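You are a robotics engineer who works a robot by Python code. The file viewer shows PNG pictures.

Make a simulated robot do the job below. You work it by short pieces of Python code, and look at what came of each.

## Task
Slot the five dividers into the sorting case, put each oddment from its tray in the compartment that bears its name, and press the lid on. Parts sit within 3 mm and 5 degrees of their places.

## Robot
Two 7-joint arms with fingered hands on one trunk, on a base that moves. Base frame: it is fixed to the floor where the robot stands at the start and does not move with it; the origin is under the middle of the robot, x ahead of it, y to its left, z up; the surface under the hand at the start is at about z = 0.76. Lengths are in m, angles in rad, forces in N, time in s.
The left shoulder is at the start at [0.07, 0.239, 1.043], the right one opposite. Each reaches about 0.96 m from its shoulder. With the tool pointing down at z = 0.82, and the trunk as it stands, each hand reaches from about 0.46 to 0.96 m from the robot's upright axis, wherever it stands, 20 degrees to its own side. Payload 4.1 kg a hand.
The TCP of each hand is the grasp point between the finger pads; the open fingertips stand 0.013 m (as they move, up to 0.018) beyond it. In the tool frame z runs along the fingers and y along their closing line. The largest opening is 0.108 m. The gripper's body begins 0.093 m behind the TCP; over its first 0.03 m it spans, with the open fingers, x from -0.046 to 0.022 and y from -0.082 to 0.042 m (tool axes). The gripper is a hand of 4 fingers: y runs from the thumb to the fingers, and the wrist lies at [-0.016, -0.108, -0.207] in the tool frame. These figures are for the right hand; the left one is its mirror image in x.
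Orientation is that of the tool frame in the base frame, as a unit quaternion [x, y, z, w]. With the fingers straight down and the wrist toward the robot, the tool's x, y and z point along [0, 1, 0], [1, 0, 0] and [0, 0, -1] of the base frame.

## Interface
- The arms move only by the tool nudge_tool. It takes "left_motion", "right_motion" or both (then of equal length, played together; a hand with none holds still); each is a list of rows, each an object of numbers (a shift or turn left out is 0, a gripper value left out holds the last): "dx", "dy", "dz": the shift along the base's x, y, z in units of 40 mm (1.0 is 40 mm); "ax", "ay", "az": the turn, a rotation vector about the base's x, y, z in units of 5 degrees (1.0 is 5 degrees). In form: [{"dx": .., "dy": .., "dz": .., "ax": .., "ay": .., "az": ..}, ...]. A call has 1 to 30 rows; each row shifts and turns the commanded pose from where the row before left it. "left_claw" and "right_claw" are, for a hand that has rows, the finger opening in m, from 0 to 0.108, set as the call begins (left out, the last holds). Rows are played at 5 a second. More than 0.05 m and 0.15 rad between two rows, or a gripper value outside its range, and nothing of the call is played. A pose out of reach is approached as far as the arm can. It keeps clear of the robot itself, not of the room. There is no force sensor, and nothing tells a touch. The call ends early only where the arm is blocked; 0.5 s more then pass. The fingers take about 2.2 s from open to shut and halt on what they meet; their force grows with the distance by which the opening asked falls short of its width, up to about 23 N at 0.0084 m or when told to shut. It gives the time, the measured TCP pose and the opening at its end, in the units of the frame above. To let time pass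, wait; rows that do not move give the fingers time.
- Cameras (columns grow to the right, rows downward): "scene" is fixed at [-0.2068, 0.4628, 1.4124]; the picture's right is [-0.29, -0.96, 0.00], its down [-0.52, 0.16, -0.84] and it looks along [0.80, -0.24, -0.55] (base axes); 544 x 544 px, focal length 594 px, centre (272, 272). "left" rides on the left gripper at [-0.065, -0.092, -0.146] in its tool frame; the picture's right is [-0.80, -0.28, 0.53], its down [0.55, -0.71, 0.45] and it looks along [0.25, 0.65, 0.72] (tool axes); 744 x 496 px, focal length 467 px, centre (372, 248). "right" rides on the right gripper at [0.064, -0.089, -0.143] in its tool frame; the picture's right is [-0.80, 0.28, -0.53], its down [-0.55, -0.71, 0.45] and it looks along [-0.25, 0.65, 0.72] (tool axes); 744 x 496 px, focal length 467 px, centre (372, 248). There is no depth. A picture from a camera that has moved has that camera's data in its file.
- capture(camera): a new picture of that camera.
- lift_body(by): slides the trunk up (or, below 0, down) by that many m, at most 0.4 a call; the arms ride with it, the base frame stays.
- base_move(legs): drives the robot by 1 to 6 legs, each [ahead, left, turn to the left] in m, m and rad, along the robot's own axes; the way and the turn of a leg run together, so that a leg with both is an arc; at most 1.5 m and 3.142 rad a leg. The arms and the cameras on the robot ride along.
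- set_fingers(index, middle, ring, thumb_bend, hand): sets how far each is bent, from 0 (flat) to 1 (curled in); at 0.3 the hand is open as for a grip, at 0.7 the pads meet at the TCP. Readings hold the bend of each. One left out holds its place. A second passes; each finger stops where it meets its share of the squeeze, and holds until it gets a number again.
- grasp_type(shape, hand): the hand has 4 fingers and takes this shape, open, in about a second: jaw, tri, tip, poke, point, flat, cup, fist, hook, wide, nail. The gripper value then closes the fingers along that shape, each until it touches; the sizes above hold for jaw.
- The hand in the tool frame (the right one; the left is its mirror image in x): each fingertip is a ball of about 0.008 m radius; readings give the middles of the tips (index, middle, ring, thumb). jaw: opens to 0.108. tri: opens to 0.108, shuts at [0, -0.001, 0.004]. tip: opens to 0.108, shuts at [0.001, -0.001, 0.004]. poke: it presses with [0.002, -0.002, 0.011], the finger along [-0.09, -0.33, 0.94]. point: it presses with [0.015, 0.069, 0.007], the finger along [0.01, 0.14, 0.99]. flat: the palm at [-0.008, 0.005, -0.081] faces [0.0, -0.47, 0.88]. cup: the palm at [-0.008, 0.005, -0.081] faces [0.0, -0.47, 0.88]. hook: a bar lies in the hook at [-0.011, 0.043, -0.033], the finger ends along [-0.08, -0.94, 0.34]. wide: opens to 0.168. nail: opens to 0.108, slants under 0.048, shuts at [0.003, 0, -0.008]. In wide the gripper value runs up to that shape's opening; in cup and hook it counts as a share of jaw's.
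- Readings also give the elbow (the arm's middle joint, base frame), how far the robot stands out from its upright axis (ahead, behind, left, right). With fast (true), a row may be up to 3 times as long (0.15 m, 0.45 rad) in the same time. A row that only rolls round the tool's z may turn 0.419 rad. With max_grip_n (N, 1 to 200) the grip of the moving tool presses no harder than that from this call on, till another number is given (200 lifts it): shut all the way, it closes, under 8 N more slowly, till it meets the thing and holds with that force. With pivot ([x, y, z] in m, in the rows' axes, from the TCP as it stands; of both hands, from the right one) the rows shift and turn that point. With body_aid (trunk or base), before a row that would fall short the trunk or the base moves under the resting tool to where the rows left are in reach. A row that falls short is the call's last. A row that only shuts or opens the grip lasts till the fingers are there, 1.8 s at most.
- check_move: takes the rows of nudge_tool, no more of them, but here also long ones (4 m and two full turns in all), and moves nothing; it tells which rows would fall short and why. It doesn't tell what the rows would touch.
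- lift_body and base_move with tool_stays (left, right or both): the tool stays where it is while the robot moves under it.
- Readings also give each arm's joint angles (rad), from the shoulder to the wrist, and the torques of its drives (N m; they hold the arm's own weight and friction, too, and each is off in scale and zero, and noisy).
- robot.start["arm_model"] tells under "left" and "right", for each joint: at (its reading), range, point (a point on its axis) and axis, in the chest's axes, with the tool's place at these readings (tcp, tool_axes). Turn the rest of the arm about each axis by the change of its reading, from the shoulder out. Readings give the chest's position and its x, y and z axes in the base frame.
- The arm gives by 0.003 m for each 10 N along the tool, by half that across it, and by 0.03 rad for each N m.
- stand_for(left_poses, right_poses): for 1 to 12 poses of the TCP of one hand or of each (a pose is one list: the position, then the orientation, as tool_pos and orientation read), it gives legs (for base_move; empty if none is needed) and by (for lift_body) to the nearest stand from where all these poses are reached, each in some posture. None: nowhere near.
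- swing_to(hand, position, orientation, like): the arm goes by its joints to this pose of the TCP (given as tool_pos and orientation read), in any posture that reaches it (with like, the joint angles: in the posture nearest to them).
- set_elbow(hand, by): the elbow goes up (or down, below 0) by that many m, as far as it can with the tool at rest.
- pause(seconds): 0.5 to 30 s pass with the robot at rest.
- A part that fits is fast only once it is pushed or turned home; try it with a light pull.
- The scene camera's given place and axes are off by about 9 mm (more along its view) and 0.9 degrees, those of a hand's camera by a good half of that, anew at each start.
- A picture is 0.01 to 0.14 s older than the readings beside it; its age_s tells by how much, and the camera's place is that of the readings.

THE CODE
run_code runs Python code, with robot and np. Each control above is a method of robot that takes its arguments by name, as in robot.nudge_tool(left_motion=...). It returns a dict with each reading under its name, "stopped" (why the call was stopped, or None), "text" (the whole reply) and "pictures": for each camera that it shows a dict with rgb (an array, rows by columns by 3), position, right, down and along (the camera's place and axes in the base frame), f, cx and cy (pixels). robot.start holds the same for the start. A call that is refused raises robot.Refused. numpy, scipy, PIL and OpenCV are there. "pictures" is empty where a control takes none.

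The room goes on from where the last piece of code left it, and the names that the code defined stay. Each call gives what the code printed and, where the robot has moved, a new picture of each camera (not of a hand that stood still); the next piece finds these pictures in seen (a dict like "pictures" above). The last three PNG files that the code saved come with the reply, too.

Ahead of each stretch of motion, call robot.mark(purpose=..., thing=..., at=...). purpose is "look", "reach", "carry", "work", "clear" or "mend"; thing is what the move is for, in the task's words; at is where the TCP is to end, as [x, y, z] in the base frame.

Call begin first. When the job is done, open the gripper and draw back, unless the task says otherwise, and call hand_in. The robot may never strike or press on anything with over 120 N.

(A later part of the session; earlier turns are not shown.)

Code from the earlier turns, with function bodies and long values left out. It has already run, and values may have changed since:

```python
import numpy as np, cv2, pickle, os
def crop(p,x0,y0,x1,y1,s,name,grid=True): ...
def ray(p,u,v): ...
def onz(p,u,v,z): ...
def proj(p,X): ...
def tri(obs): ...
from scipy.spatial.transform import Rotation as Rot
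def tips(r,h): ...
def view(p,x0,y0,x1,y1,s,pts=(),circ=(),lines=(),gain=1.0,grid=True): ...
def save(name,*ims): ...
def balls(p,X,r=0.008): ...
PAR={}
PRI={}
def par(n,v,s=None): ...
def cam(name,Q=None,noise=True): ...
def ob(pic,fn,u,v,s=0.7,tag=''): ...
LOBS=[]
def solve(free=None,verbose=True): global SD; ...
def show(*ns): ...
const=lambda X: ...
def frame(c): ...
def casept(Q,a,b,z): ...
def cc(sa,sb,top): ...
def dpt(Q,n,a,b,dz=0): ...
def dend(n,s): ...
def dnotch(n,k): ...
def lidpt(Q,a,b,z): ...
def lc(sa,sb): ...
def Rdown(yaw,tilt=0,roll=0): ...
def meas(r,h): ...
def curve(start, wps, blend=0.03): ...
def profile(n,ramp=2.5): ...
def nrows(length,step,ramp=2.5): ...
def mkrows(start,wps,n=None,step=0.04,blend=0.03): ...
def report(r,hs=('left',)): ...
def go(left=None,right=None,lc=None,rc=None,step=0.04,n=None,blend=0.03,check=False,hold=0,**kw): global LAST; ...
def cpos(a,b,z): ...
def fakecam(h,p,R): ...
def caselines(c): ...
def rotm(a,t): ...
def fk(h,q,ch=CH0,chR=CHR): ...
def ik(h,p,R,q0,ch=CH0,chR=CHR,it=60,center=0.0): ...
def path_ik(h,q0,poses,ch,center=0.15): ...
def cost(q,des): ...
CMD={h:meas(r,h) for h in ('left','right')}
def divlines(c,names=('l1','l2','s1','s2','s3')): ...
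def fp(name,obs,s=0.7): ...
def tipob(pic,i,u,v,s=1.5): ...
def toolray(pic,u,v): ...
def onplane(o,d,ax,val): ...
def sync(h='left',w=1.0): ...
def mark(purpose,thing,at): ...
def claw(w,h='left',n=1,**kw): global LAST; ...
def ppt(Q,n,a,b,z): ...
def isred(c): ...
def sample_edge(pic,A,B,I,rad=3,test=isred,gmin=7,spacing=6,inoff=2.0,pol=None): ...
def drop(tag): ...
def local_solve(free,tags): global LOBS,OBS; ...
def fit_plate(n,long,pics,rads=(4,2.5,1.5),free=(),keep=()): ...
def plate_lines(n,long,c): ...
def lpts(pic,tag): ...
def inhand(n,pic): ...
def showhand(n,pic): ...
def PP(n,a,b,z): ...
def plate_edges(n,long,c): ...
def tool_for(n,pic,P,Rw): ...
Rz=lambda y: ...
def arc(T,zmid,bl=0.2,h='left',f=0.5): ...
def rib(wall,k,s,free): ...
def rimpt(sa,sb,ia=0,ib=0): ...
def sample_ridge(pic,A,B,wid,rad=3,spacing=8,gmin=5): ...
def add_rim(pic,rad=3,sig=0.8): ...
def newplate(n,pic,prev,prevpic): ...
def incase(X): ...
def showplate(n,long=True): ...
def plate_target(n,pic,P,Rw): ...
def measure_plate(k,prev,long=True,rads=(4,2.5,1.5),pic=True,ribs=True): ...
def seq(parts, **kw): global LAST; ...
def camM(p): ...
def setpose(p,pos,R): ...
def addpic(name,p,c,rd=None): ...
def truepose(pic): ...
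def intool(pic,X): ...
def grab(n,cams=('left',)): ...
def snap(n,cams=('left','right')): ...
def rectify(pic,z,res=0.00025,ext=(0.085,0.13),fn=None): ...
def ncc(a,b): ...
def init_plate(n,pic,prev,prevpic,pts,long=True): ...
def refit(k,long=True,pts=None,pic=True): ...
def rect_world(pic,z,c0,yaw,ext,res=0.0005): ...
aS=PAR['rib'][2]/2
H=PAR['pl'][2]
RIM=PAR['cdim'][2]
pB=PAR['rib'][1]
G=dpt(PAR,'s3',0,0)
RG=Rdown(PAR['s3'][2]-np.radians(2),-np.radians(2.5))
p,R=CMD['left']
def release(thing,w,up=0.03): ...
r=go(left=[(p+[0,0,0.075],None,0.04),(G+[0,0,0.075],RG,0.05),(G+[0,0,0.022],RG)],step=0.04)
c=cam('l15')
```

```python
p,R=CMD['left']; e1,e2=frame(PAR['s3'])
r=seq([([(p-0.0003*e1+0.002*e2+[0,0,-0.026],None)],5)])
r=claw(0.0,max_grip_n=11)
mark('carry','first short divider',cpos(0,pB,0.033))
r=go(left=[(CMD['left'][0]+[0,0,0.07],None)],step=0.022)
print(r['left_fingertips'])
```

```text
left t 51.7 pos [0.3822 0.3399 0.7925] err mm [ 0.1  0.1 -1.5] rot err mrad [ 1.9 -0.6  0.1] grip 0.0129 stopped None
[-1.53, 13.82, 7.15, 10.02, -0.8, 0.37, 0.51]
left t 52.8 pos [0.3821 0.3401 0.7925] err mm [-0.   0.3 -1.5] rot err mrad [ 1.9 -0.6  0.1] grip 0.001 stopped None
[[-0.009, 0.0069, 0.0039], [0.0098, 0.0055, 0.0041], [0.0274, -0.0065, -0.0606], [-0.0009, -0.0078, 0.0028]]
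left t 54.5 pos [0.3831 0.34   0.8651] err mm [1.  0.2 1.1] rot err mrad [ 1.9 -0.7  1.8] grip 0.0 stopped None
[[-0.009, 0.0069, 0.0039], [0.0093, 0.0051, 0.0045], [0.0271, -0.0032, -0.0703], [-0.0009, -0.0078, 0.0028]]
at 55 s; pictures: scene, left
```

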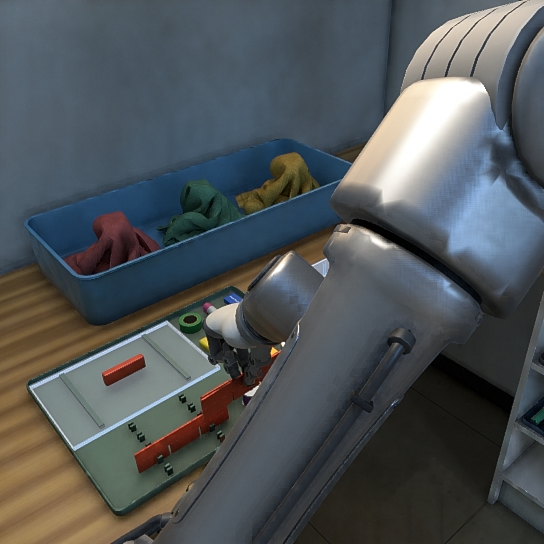

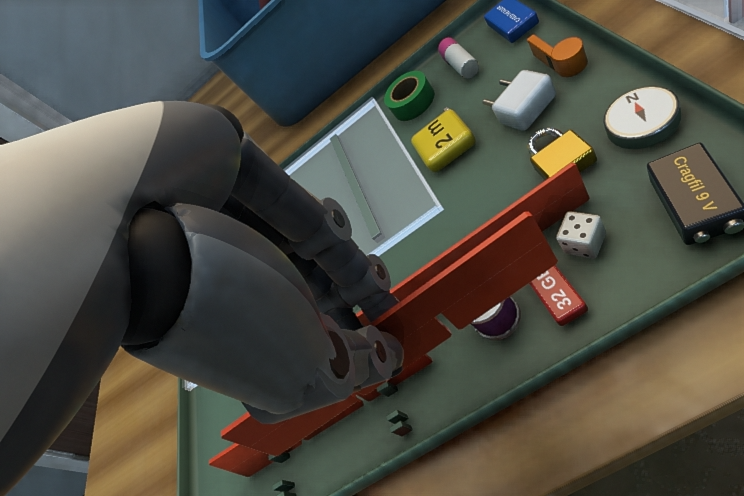

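```python
grab(16)
init_plate('h16','l16','h8','l8',[((-1,-1,0),530,212),((-1,-1,1),557.5,262),((-1,1,0),220,436),((-1,1,1),275,458),((-1,-.336,.5),441,314)],long=False)
fit_plate('h16',False,['l16'],rads=(2,1.5),free=['pl']); showhand('h16','l16'); show('pl')
save('a.png',view(cam('l16'),200,190,580,480,4,pts=lpts('l16','h16')))
```

```text
h16 in tool mm [-0.03  1.53 -2.83] roll,pitch,yaw deg [1.37 5.89 5.14]
106
h16 in tool mm [-0.83  0.71 -4.08] roll,pitch,yaw deg [1.66 5.56 5.34]
pl [0.2376 0.1475 0.0334 0.0024 0.0597 0.049  0.0034] +- [0.     0.0012 0.     0.     0.     0.0006 0.    ]
at 55 s; pictures: a.png
```

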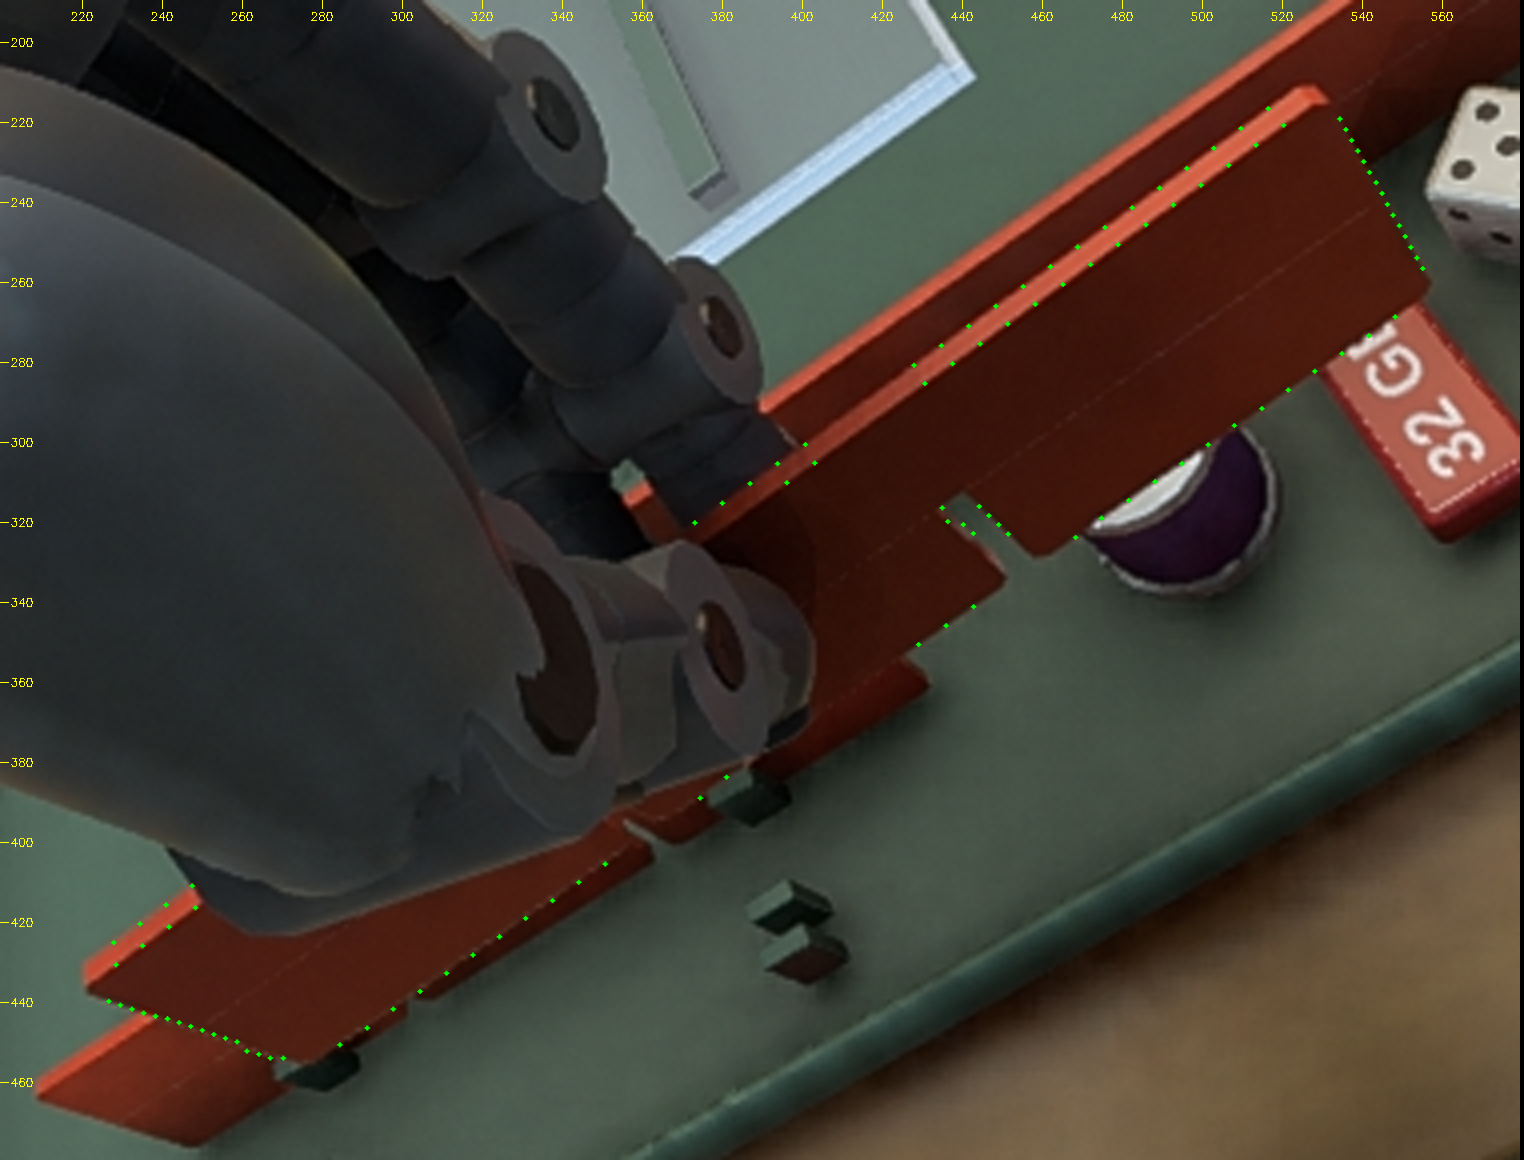

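```python
PAR['pl'][1]=0.1474; PAR['pl'][5]=0.0494
fit_plate('h16',False,['l16'],rads=(2,1.5)); showhand('h16','l16')
YS=PAR['case'][2]-np.pi/2
def carry_to(T,up=0.025,over=0.04,step=0.036,f=0.3):
    p,R=CMD['left']
    return go(left=[(p+(T[0]-p)*f+[0,0,up],Rot.from_rotvec(f*(T[1]*R.inv()).as_rotvec())*R,0.1),(T[0]+[0,0,over],T[1],0.04),T],step=step)
T=tool_for('h16','l16',cpos(0,pB,RIM+0.010+H),Rz(YS))
r=carry_to(T)
print(r['left_fingertips'],r['left_joint angles'])
```

```text
h16 in tool mm [-0.71  0.43 -4.44] roll,pitch,yaw deg [1.32 5.38 5.08]
left t 59.6 pos [0.63   0.1247 0.839 ] err mm [ 1.1  0.6 -0.3] rot err mrad [-4.8 -4.7 -2.5] grip 0.0 stopped None
[[-0.009, 0.0069, 0.0039], [0.0093, 0.0051, 0.0045], [0.0271, -0.0032, -0.0703], [-0.0009, -0.0078, 0.0028]] [0.798, 0.794, -1.131, 1.623, 1.435, -0.672, -0.503]
at 60 s; pictures: scene, left
```

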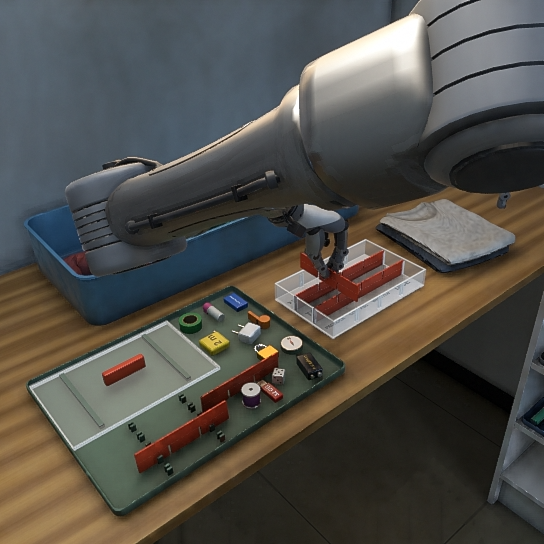

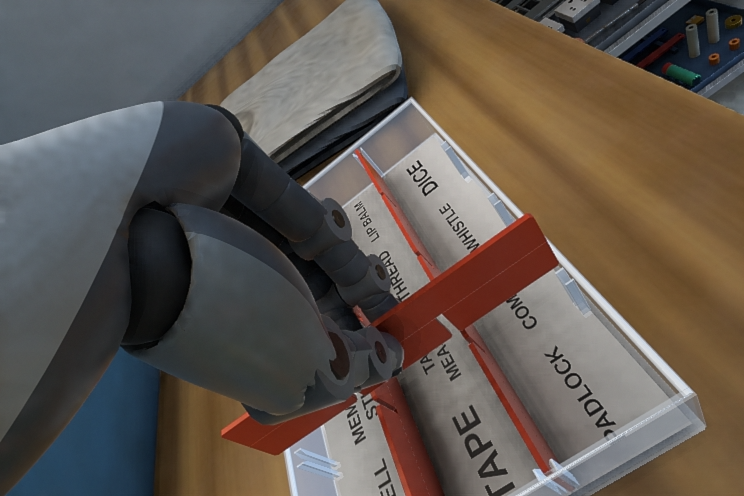

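```python
measure_plate(17,16,long=False)
```

```text
h17 in tool mm [-0.65  0.13 -4.56] roll,pitch,yaw deg [1.38 5.47 4.58]
   +end bot [74.5  58.79 47.33]
   -end bot [-72.89  59.85  46.52]
   +end top [74.32 58.82 80.73]
   -end top [-73.08  59.89  79.92]
noise [-0.2222 -0.4412  0.3701 -3.6947 -0.172  -0.4758] [ 0.242  -1.5037  0.3772  1.2638 -0.163  -1.1765]
at 60 s; pictures: a.png
```

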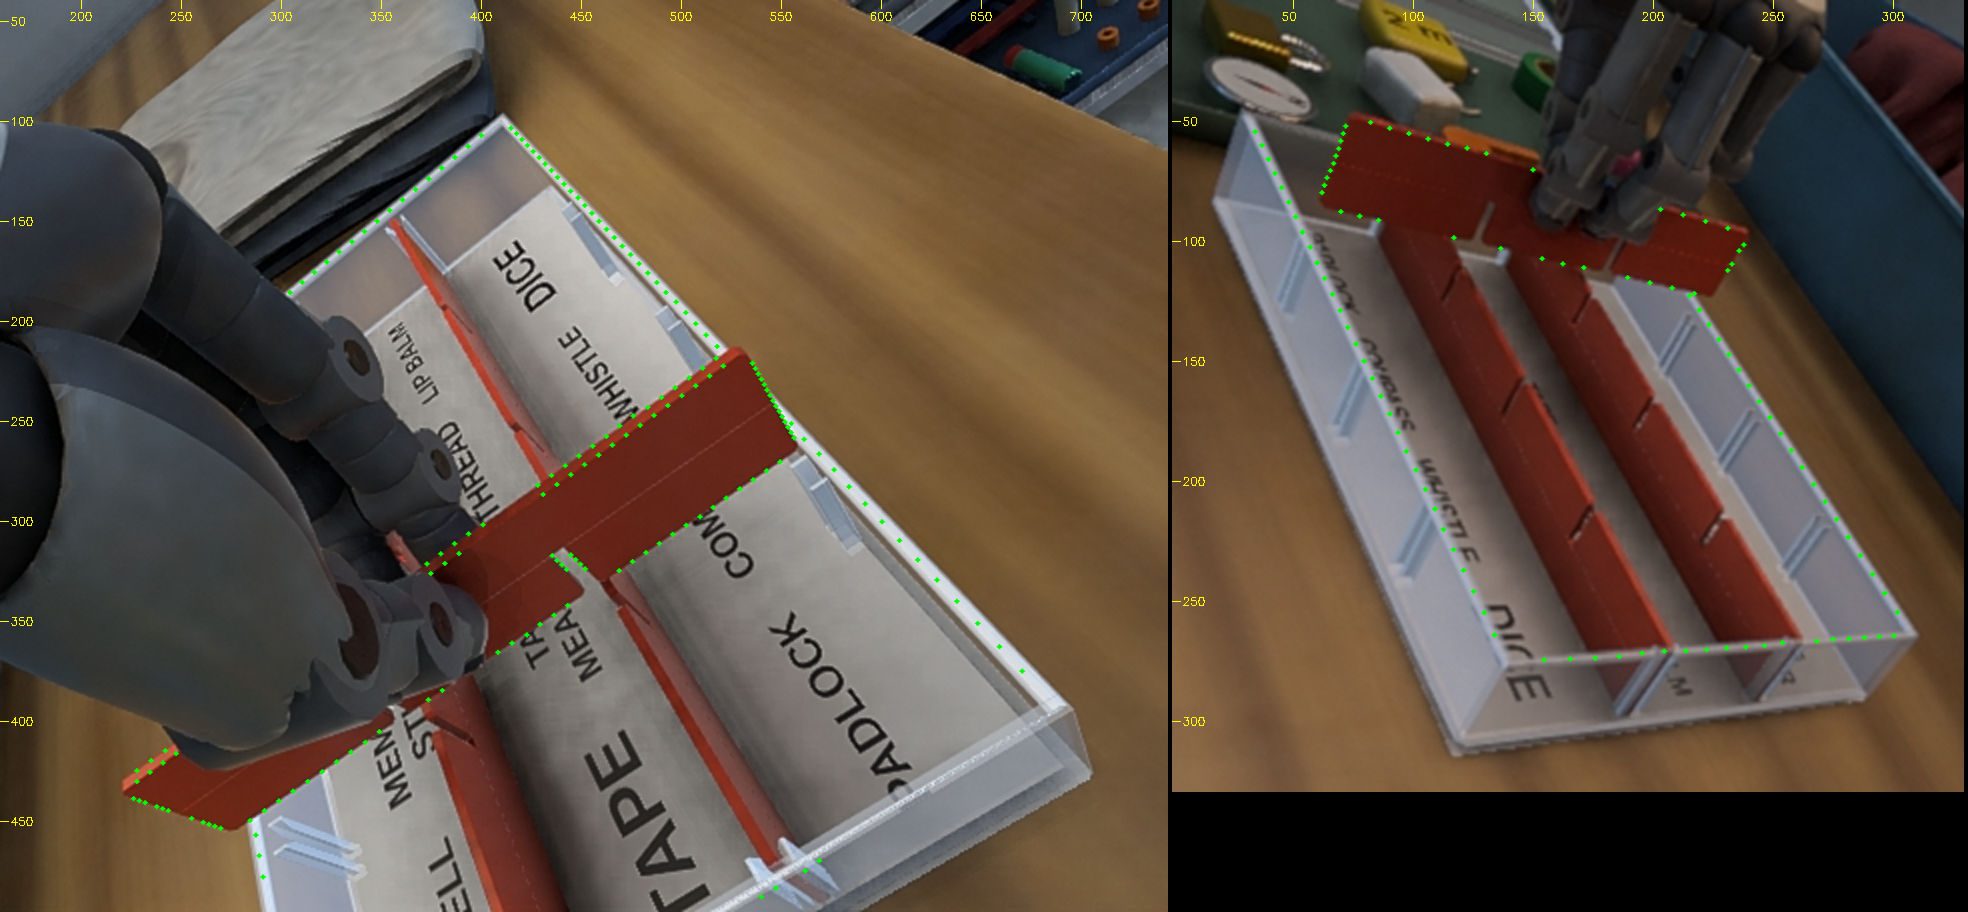

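```python
def ribpts(c):
    out=[]
    for w,ks in (('L',(-.5,.5)),('R',(-.5,.5)),('F',(-1,0,1)),('N',(-1,0,1))):
        for k in ks:
            for s in(-1,1): out.append((proj(c,rib(w,k,s,0)(PAR)),proj(c,rib(w,k,s,1)(PAR))))
    for a in(-aS,aS):
        for k in(-1,0,1):
            for s in(-1,1): out.append((proj(c,cpos(a-.0012,k*pB+s*.0028,0.036)),proj(c,cpos(a+.0012,k*pB+s*.0028,0.036))))
    return out
c=cam('l17')
save('a.png',view(c,260,230,720,496,4,lines=ribpts(c)+caselines(c)))
c=cam('r17'); save('b.png',view(c,40,40,260,200,7,lines=ribpts(c)))
```

```text
at 60 s; pictures: a.png, b.png
```

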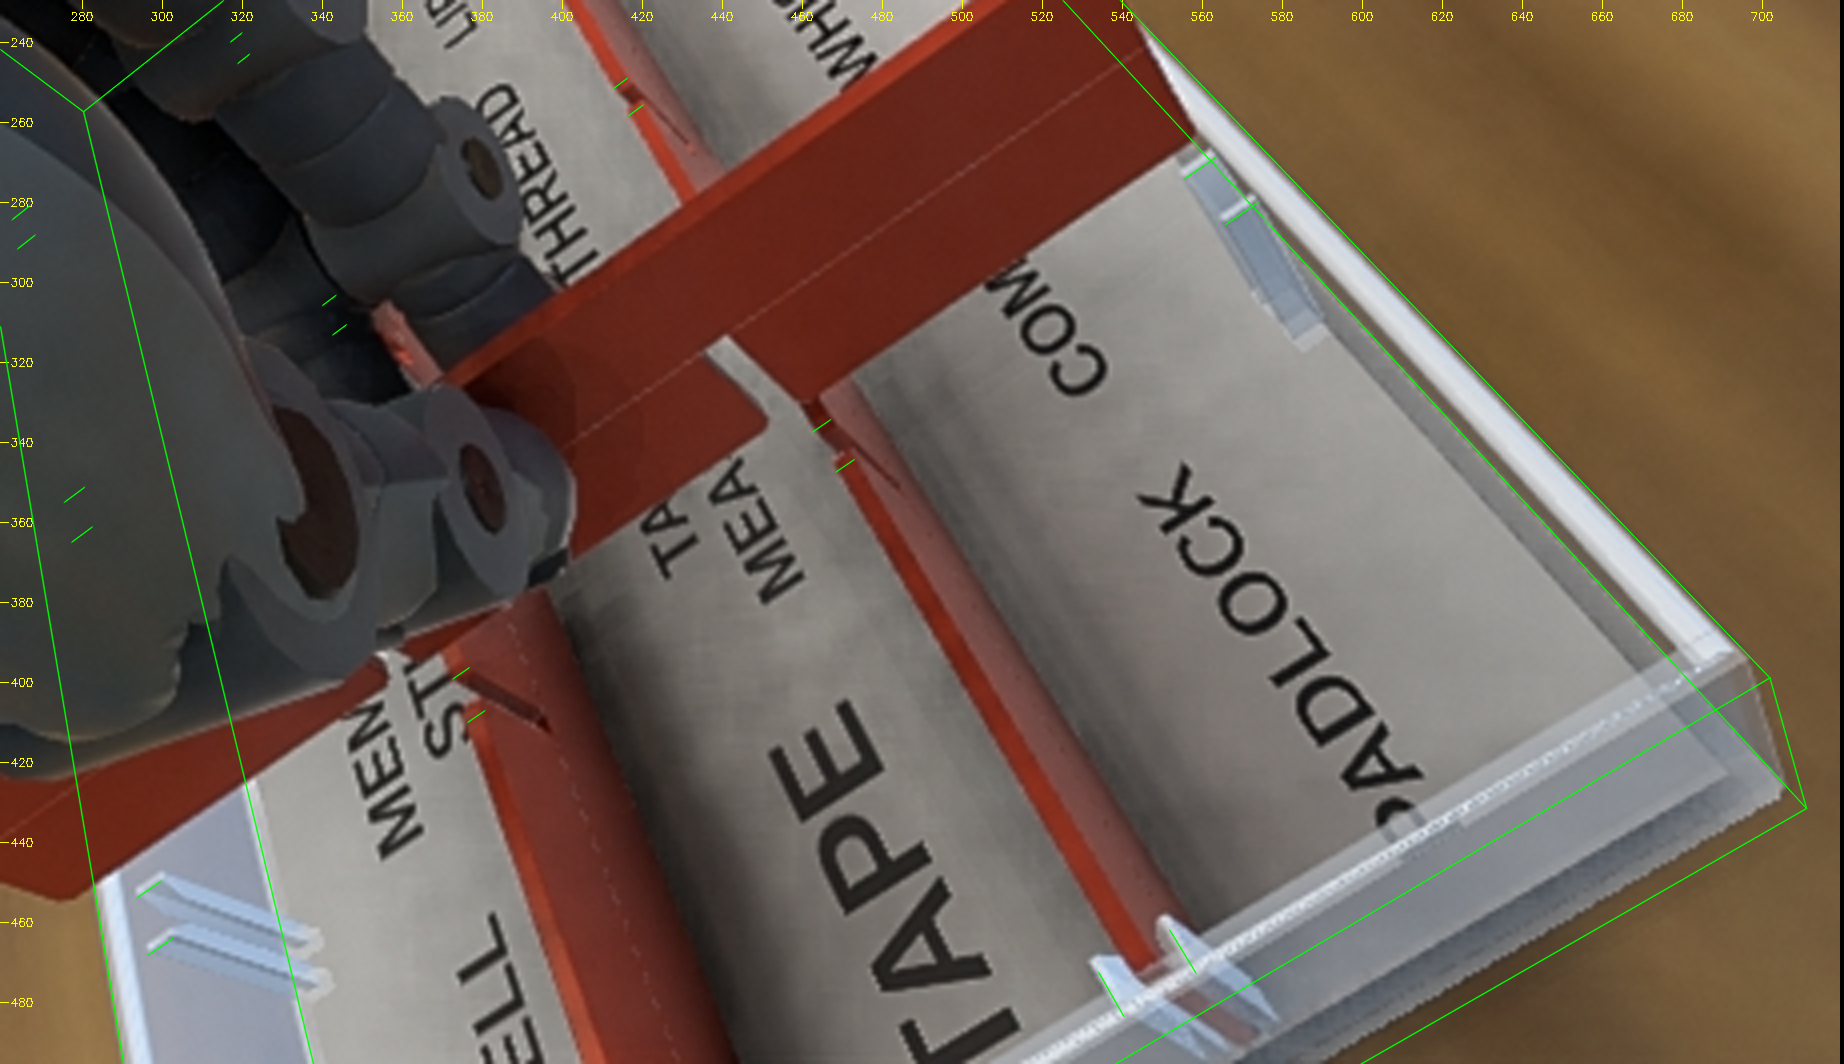

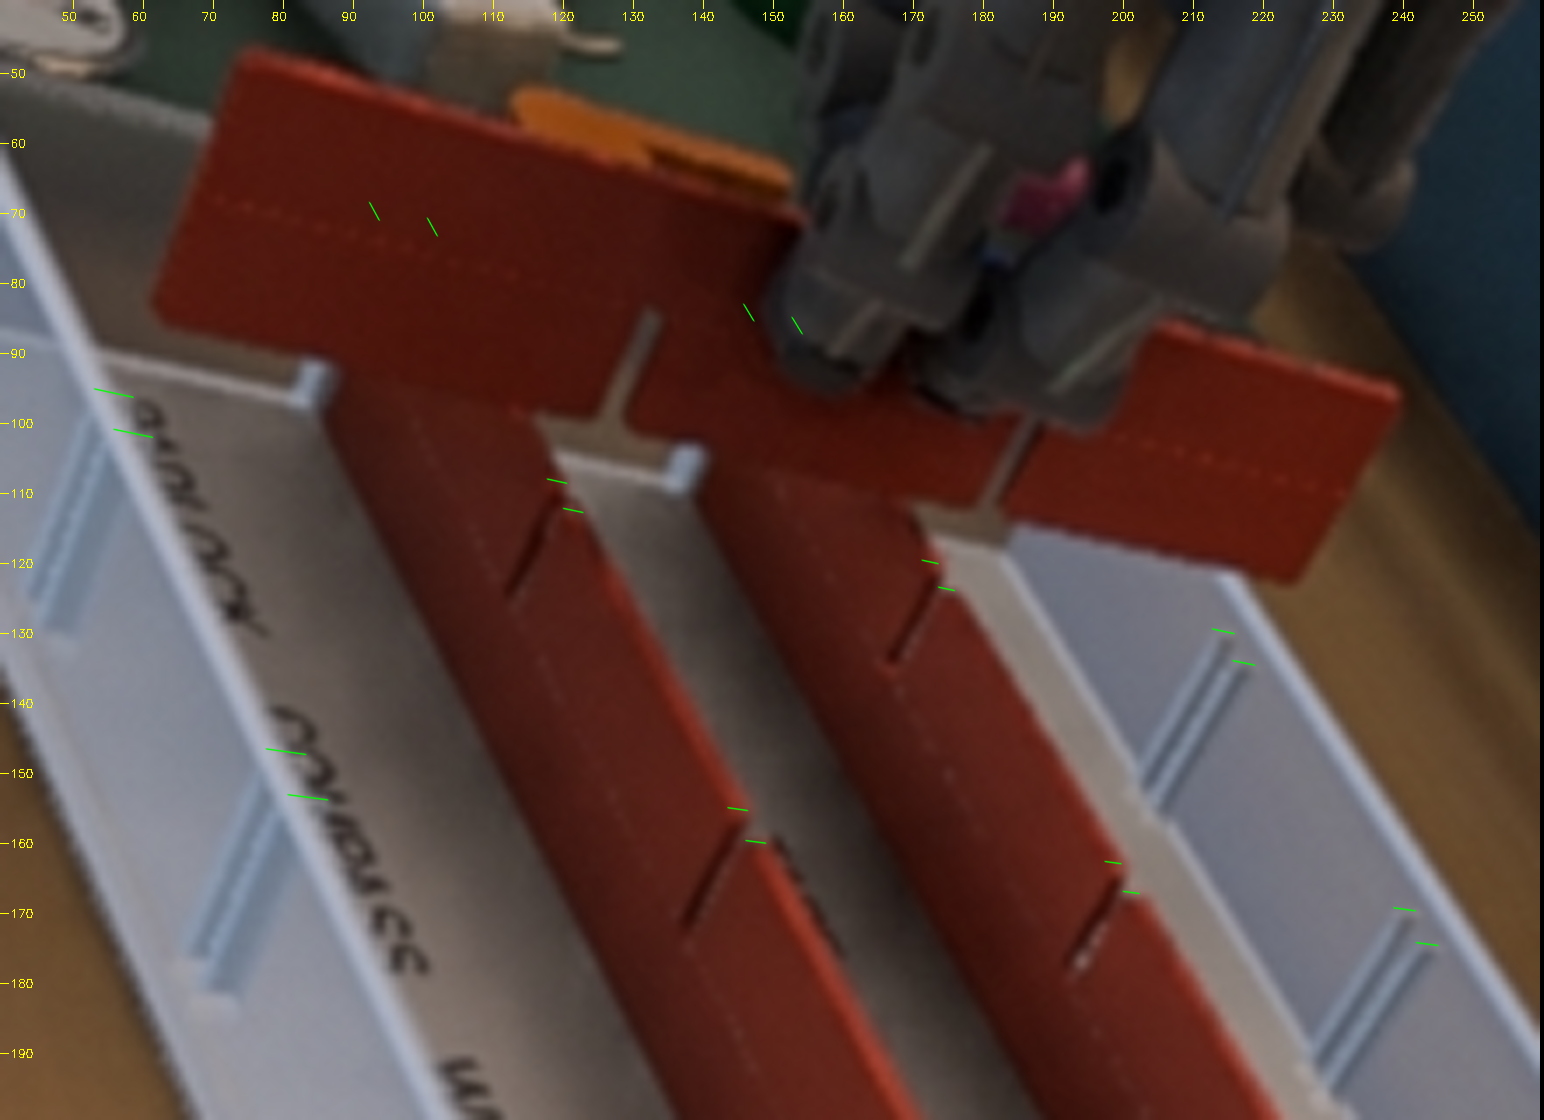

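```python
drop('riml17')
for w,k,s,f,u,v in [('N',1,-1,0,562.5,267.3),('N',1,-1,1,554.7,272.5),('N',1,1,0,573,278.7),('N',1,1,1,564.7,284),('F',1,-1,0,293.5,452),('F',1,-1,1,300,448),('F',1,1,0,296.3,466),('F',1,1,1,303,461.7),('L',-.5,-1,1,550,458.5),('L',-.5,1,1,533,469)]: ob('l17',rib(w,k,s,f),u,v,0.5,'rib17')
ob('l17',cc(-1,1,1),696,393.5,1.5,'rib17');ob('l17',cc(-1,-1,1),411,97,1.0,'rib17')
local_solve(['n_l17'],['rib17']); print(PAR['n_l17']*1000)
add_rim('l17',2.5); fit_plate('h17',False,['l17','r17'],rads=(3,2,1.5))
drop('h15');drop('h16')
PRI['pl'][0][:]=PAR['pl']; PRI['pl'][1][:]=[.002,.002,.002,.0005,.001,.001,.001]
used=lambda: [n for n in PAR if n not in('h8','h9','h10','h13','h14','t1','h15','h16') and not(n.startswith('n_') and n[3:] in('8','9','10','13','14','3','15','16'))]
solve(used()); show('left','right','z0','case','cdim','rib','pl','n_l17','n_r17')
aS=PAR['rib'][2]/2; H=PAR['pl'][2]; RIM=PAR['cdim'][2]; pB=PAR['rib'][1]; YS=PAR['case'][2]-np.pi/2
showhand('h17','l17'); showplate('h17',False)
c=cam('l17')
save('a.png',view(c,260,80,720,496,3,lines=ribpts(c),pts=lpts('l17','riml17')))
```

```text
[-0.1188  0.7674 -0.7739 -0.71   -0.2114 -0.7658]
cost 239.6427508760188 3240
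 big r5 rib 269 213 [1.5 0. ]
left [ 0.0024  0.002   0.003  -0.0032 -0.0055 -0.0004] +- [0.0004 0.0003 0.0006 0.0012 0.0013 0.0011]
right [ 0.0055  0.0065 -0.0153 -0.0057  0.0102 -0.0043] +- [0.0007 0.0006 0.0009 0.0014 0.0014 0.001 ]
z0 [0.763] +- [0.0007]
case [0.6515 0.0686 0.4024] +- [0.0004 0.0003 0.0015]
cdim [0.2454 0.1552 0.0377] +- [0.0004 0.0003 0.0006]
rib [0.0032 0.06   0.0494 0.0035 0.0033 0.0038] +- [0.0001 0.0001 0.0002 0.0001 0.0001 0.0001]
pl [0.2376 0.1479 0.0333 0.0024 0.0597 0.0496 0.0034] +- [0.0005 0.0003 0.0001 0.     0.0001 0.0003 0.    ]
n_l17 [-0.0001  0.0002 -0.0006 -0.0017 -0.0003 -0.0008] +- [0.0004 0.0004 0.0004 0.0011 0.001  0.0009]
n_r17 [ 0.0004 -0.0013  0.0002  0.0016 -0.0009 -0.0007] +- [0.0004 0.0005 0.0004 0.0012 0.001  0.001 ]
h17 in tool mm [-0.8   0.15 -4.32] roll,pitch,yaw deg [1.62 5.72 4.74]
   +end bot [74.99 60.26 47.58]
   -end bot [-72.89  60.91  46.23]
   +end top [74.69 60.21 80.88]
   -end top [-73.19  60.86  79.54]
at 60 s; pictures: a.png
```

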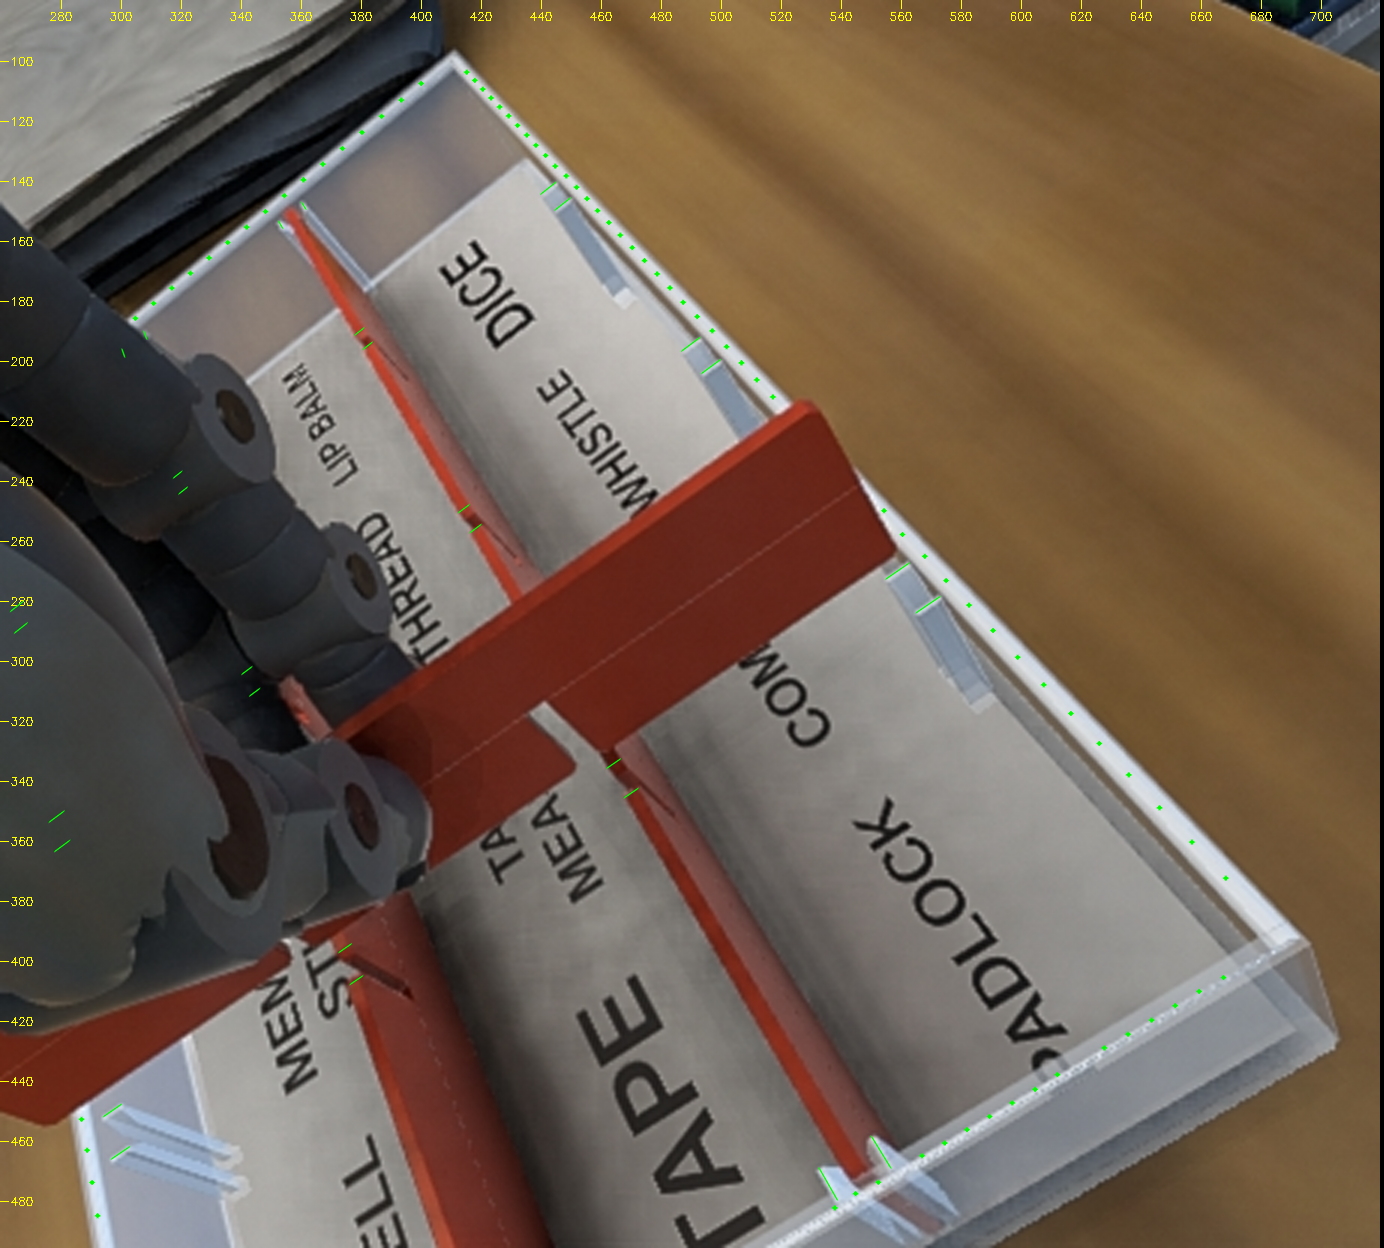

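```python
pB=0.0599
def measure_plate(k,prev,long=True,rads=(4,2.5,1.5)):
    snap(k); l,r_,n='l%d'%k,'r%d'%k,'h%d'%k
    for rad in (7,4,2):
        for p_ in (l,r_): add_rim(p_,rad if p_==l else min(rad,4))
        local_solve(['n_'+l,'n_'+r_],['rim'+l,'rim'+r_])
    newplate(n,l,'h%d'%prev,'l%d'%prev)
    fit_plate(n,long,[l],rads=rads)
    fit_plate(n,long,[l,r_],rads=(3,1.5),free=['n_'+l,'n_'+r_],keep=['rim'+l,'rim'+r_])
    showhand(n,l); showplate(n,long); print('noise',PAR['n_'+l]*1000,PAR['n_'+r_]*1000,len(lpts(l,n)))
    save('a.png',view(cam(l),200,60,744,496,2.2,pts=lpts(l,n)+lpts(l,'rim'+l),lines=ribpts(cam(l))),view(cam(r_),0,0,330,330,2.4,pts=lpts(r_,n)+lpts(r_,'rim'+r_)))
T=plate_target('h17','l17',cpos(0,pB,RIM+0.0025+H),Rz(YS))
r=go(left=[T],n=3)
measure_plate(18,17,False)
```

```text
left t 60.7 pos [0.6286 0.1227 0.8327] err mm [ 0.1 -0.5  0.1] rot err mrad [-5.4 -3.2 -5. ] grip 0.0 stopped None
h18 in tool mm [-0.51 -0.09 -4.62] roll,pitch,yaw deg [0.74 5.65 4.05]
   +end bot [73.42 58.27 39.89]
   -end bot [-74.42  60.73  42.58]
   +end top [74.02 58.25 73.2 ]
   -end top [-73.82  60.71  75.89]
noise [-0.0633  0.7187  0.2397 -3.1827  0.8636 -0.9879] [ 0.5052 -1.1348  0.1284  1.9466 -0.8502 -0.0756] 108
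at 61 s; pictures: scene, left, a.png
```

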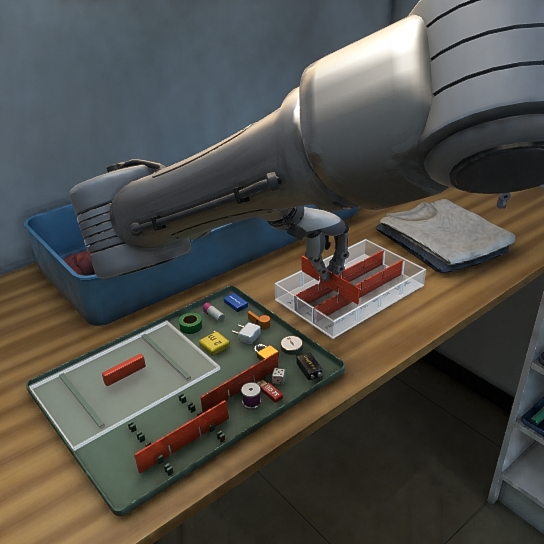

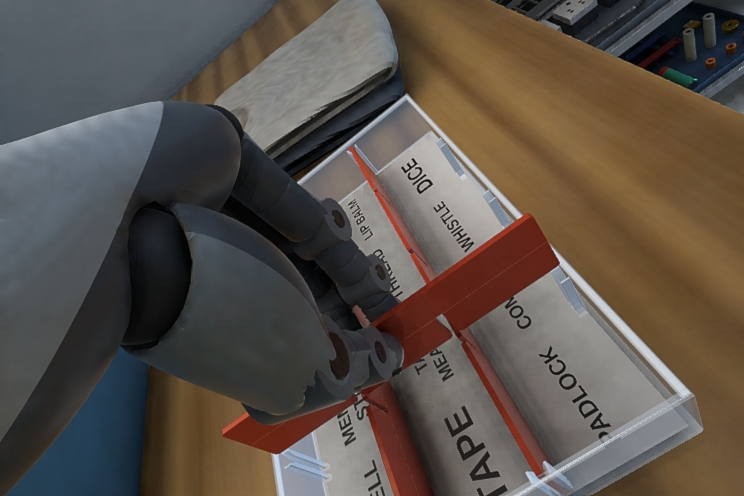

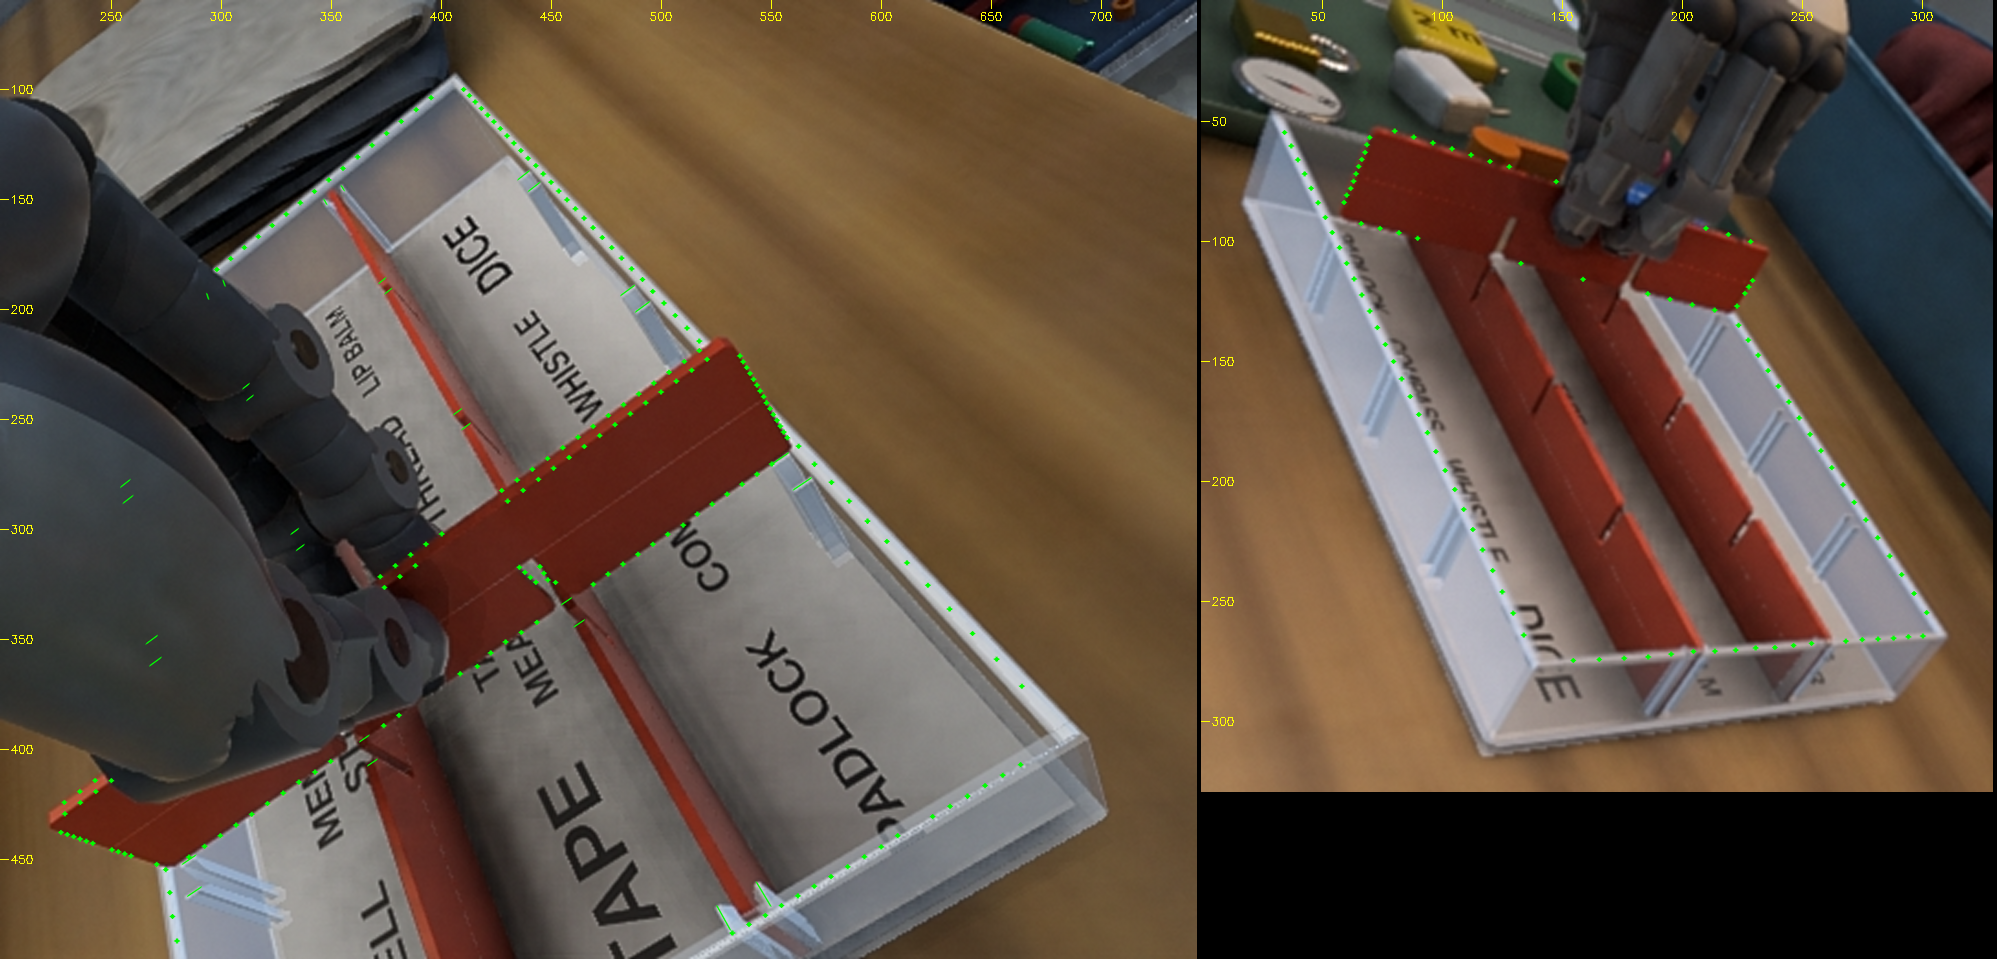

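```python
c=cam('r18'); save('a.png',view(c,40,40,260,160,8,lines=plate_lines('h18',False,c)))
A=[view(cam(k),500,200,570,280,7,gain=1.3) for k in('l17','l18')]+[view(cam(k),212,400,292,470,6,gain=1.3) for k in('l17','l18')]
save('b.png',*A)
def resid(pic,tag):
    cc_=cam(pic); out=[]
    for p,fa,fb,pts,s,t in LOBS:
        if p==pic and t==tag:
            a,b=proj(cc_,fa(PAR)),proj(cc_,fb(PAR)); d=(b-a)/np.linalg.norm(b-a); e=(pts-a)@np.array([-d[1],d[0]]); out.append((a.round(0),len(pts),e.mean().round(2),e.std().round(2)))
    return out
for k in (17,18):
  for pic in('l%d'%k,'r%d'%k):
    print(pic); [print('  ',x) for x in resid(pic,'h%d'%k)]
```

```text
l17
   (array([521., 216.]), 14, np.float64(0.03), np.float64(0.26))
   (array([525., 220.]), 14, np.float64(-0.03), np.float64(0.12))
   (array([553., 268.]), 13, np.float64(-0.03), np.float64(0.12))
   (array([405., 299.]), 5, np.float64(0.12), np.float64(0.19))
   (array([407., 303.]), 3, np.float64(-0.04), np.float64(0.03))
   (array([447., 340.]), 8, np.float64(-0.08), np.float64(0.27))
   (array([303., 372.]), 3, np.float64(-0.33), np.float64(0.03))
   (array([304., 377.]), 4, np.float64(-0.11), np.float64(0.06))
   (array([353., 403.]), 10, np.float64(0.08), np.float64(0.16))
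   (array([535., 220.]), 15, np.float64(-0.04), np.float64(0.09))
   (array([225., 438.]), 10, np.float64(-0.09), np.float64(0.17))
   (array([444., 316.]), 4, np.float64(0.01), np.float64(0.04))
   (array([434., 316.]), 4, np.float64(-0.02), np.float64(0.06))
r17
   (array([78., 49.]), 7, np.float64(0.37), np.float64(0.48))
   (array([66., 87.]), 4, np.float64(-0.62), np.float64(0.09))
   (array([146.,  68.]), 1, np.float64(0.72), np.float64(0.0))
   (array([132., 102.]), 4, np.float64(-0.13), np.float64(0.21))
   (array([199.,  84.]), 3, np.float64(-0.82), np.float64(0.07))
   (array([185., 114.]), 4, np.float64(-0.08), np.float64(0.1))
   (array([72., 51.]), 10, np.float64(-0.12), np.float64(0.19))
   (array([238.,  99.]), 4, np.float64(-0.53), np.float64(0.26))
l18
   (array([521., 216.]), 14, np.float64(-0.0), np.float64(0.08))
   (array([524., 220.]), 14, np.float64(-0.04), np.float64(0.11))
   (array([554., 268.]), 13, np.float64(-0.05), np.float64(0.15))
   (array([404., 300.]), 5, np.float64(0.22), np.float64(0.16))
   (array([406., 304.]), 3, np.float64(0.06), np.float64(0.03))
   (array([447., 340.]), 8, np.float64(-0.12), np.float64(0.56))
   (array([302., 372.]), 3, np.float64(-0.25), np.float64(0.05))
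   (array([303., 377.]), 4, np.float64(0.03), np.float64(0.06))
   (array([353., 403.]), 10, np.float64(-0.07), np.float64(0.1))
   (array([535., 220.]), 15, np.float64(-0.08), np.float64(0.14))
   (array([226., 438.]), 11, np.float64(-0.12), np.float64(0.05))
   (array([443., 316.]), 4, np.float64(0.5), np.float64(0.74))
   (array([434., 317.]), 4, np.float64(-0.37), np.float64(0.03))
r18
   (array([76., 53.]), 7, np.float64(-0.35), np.float64(0.09))
   (array([62., 91.]), 4, np.float64(0.33), np.float64(0.13))
   (array([143.,  74.]), 1, np.float64(-0.35), np.float64(0.0))
   (array([129., 108.]), 2, np.float64(0.53), np.float64(0.12))
   (array([196.,  91.]), 3, np.float64(-0.66), np.float64(0.14))
   (array([181., 121.]), 4, np.float64(0.03), np.float64(0.04))
   (array([70., 55.]), 10, np.float64(-0.35), np.float64(0.2))
   (array([235., 107.]), 4, np.float64(-0.12), np.float64(0.01))
at 61 s; pictures: a.png, b.png
```

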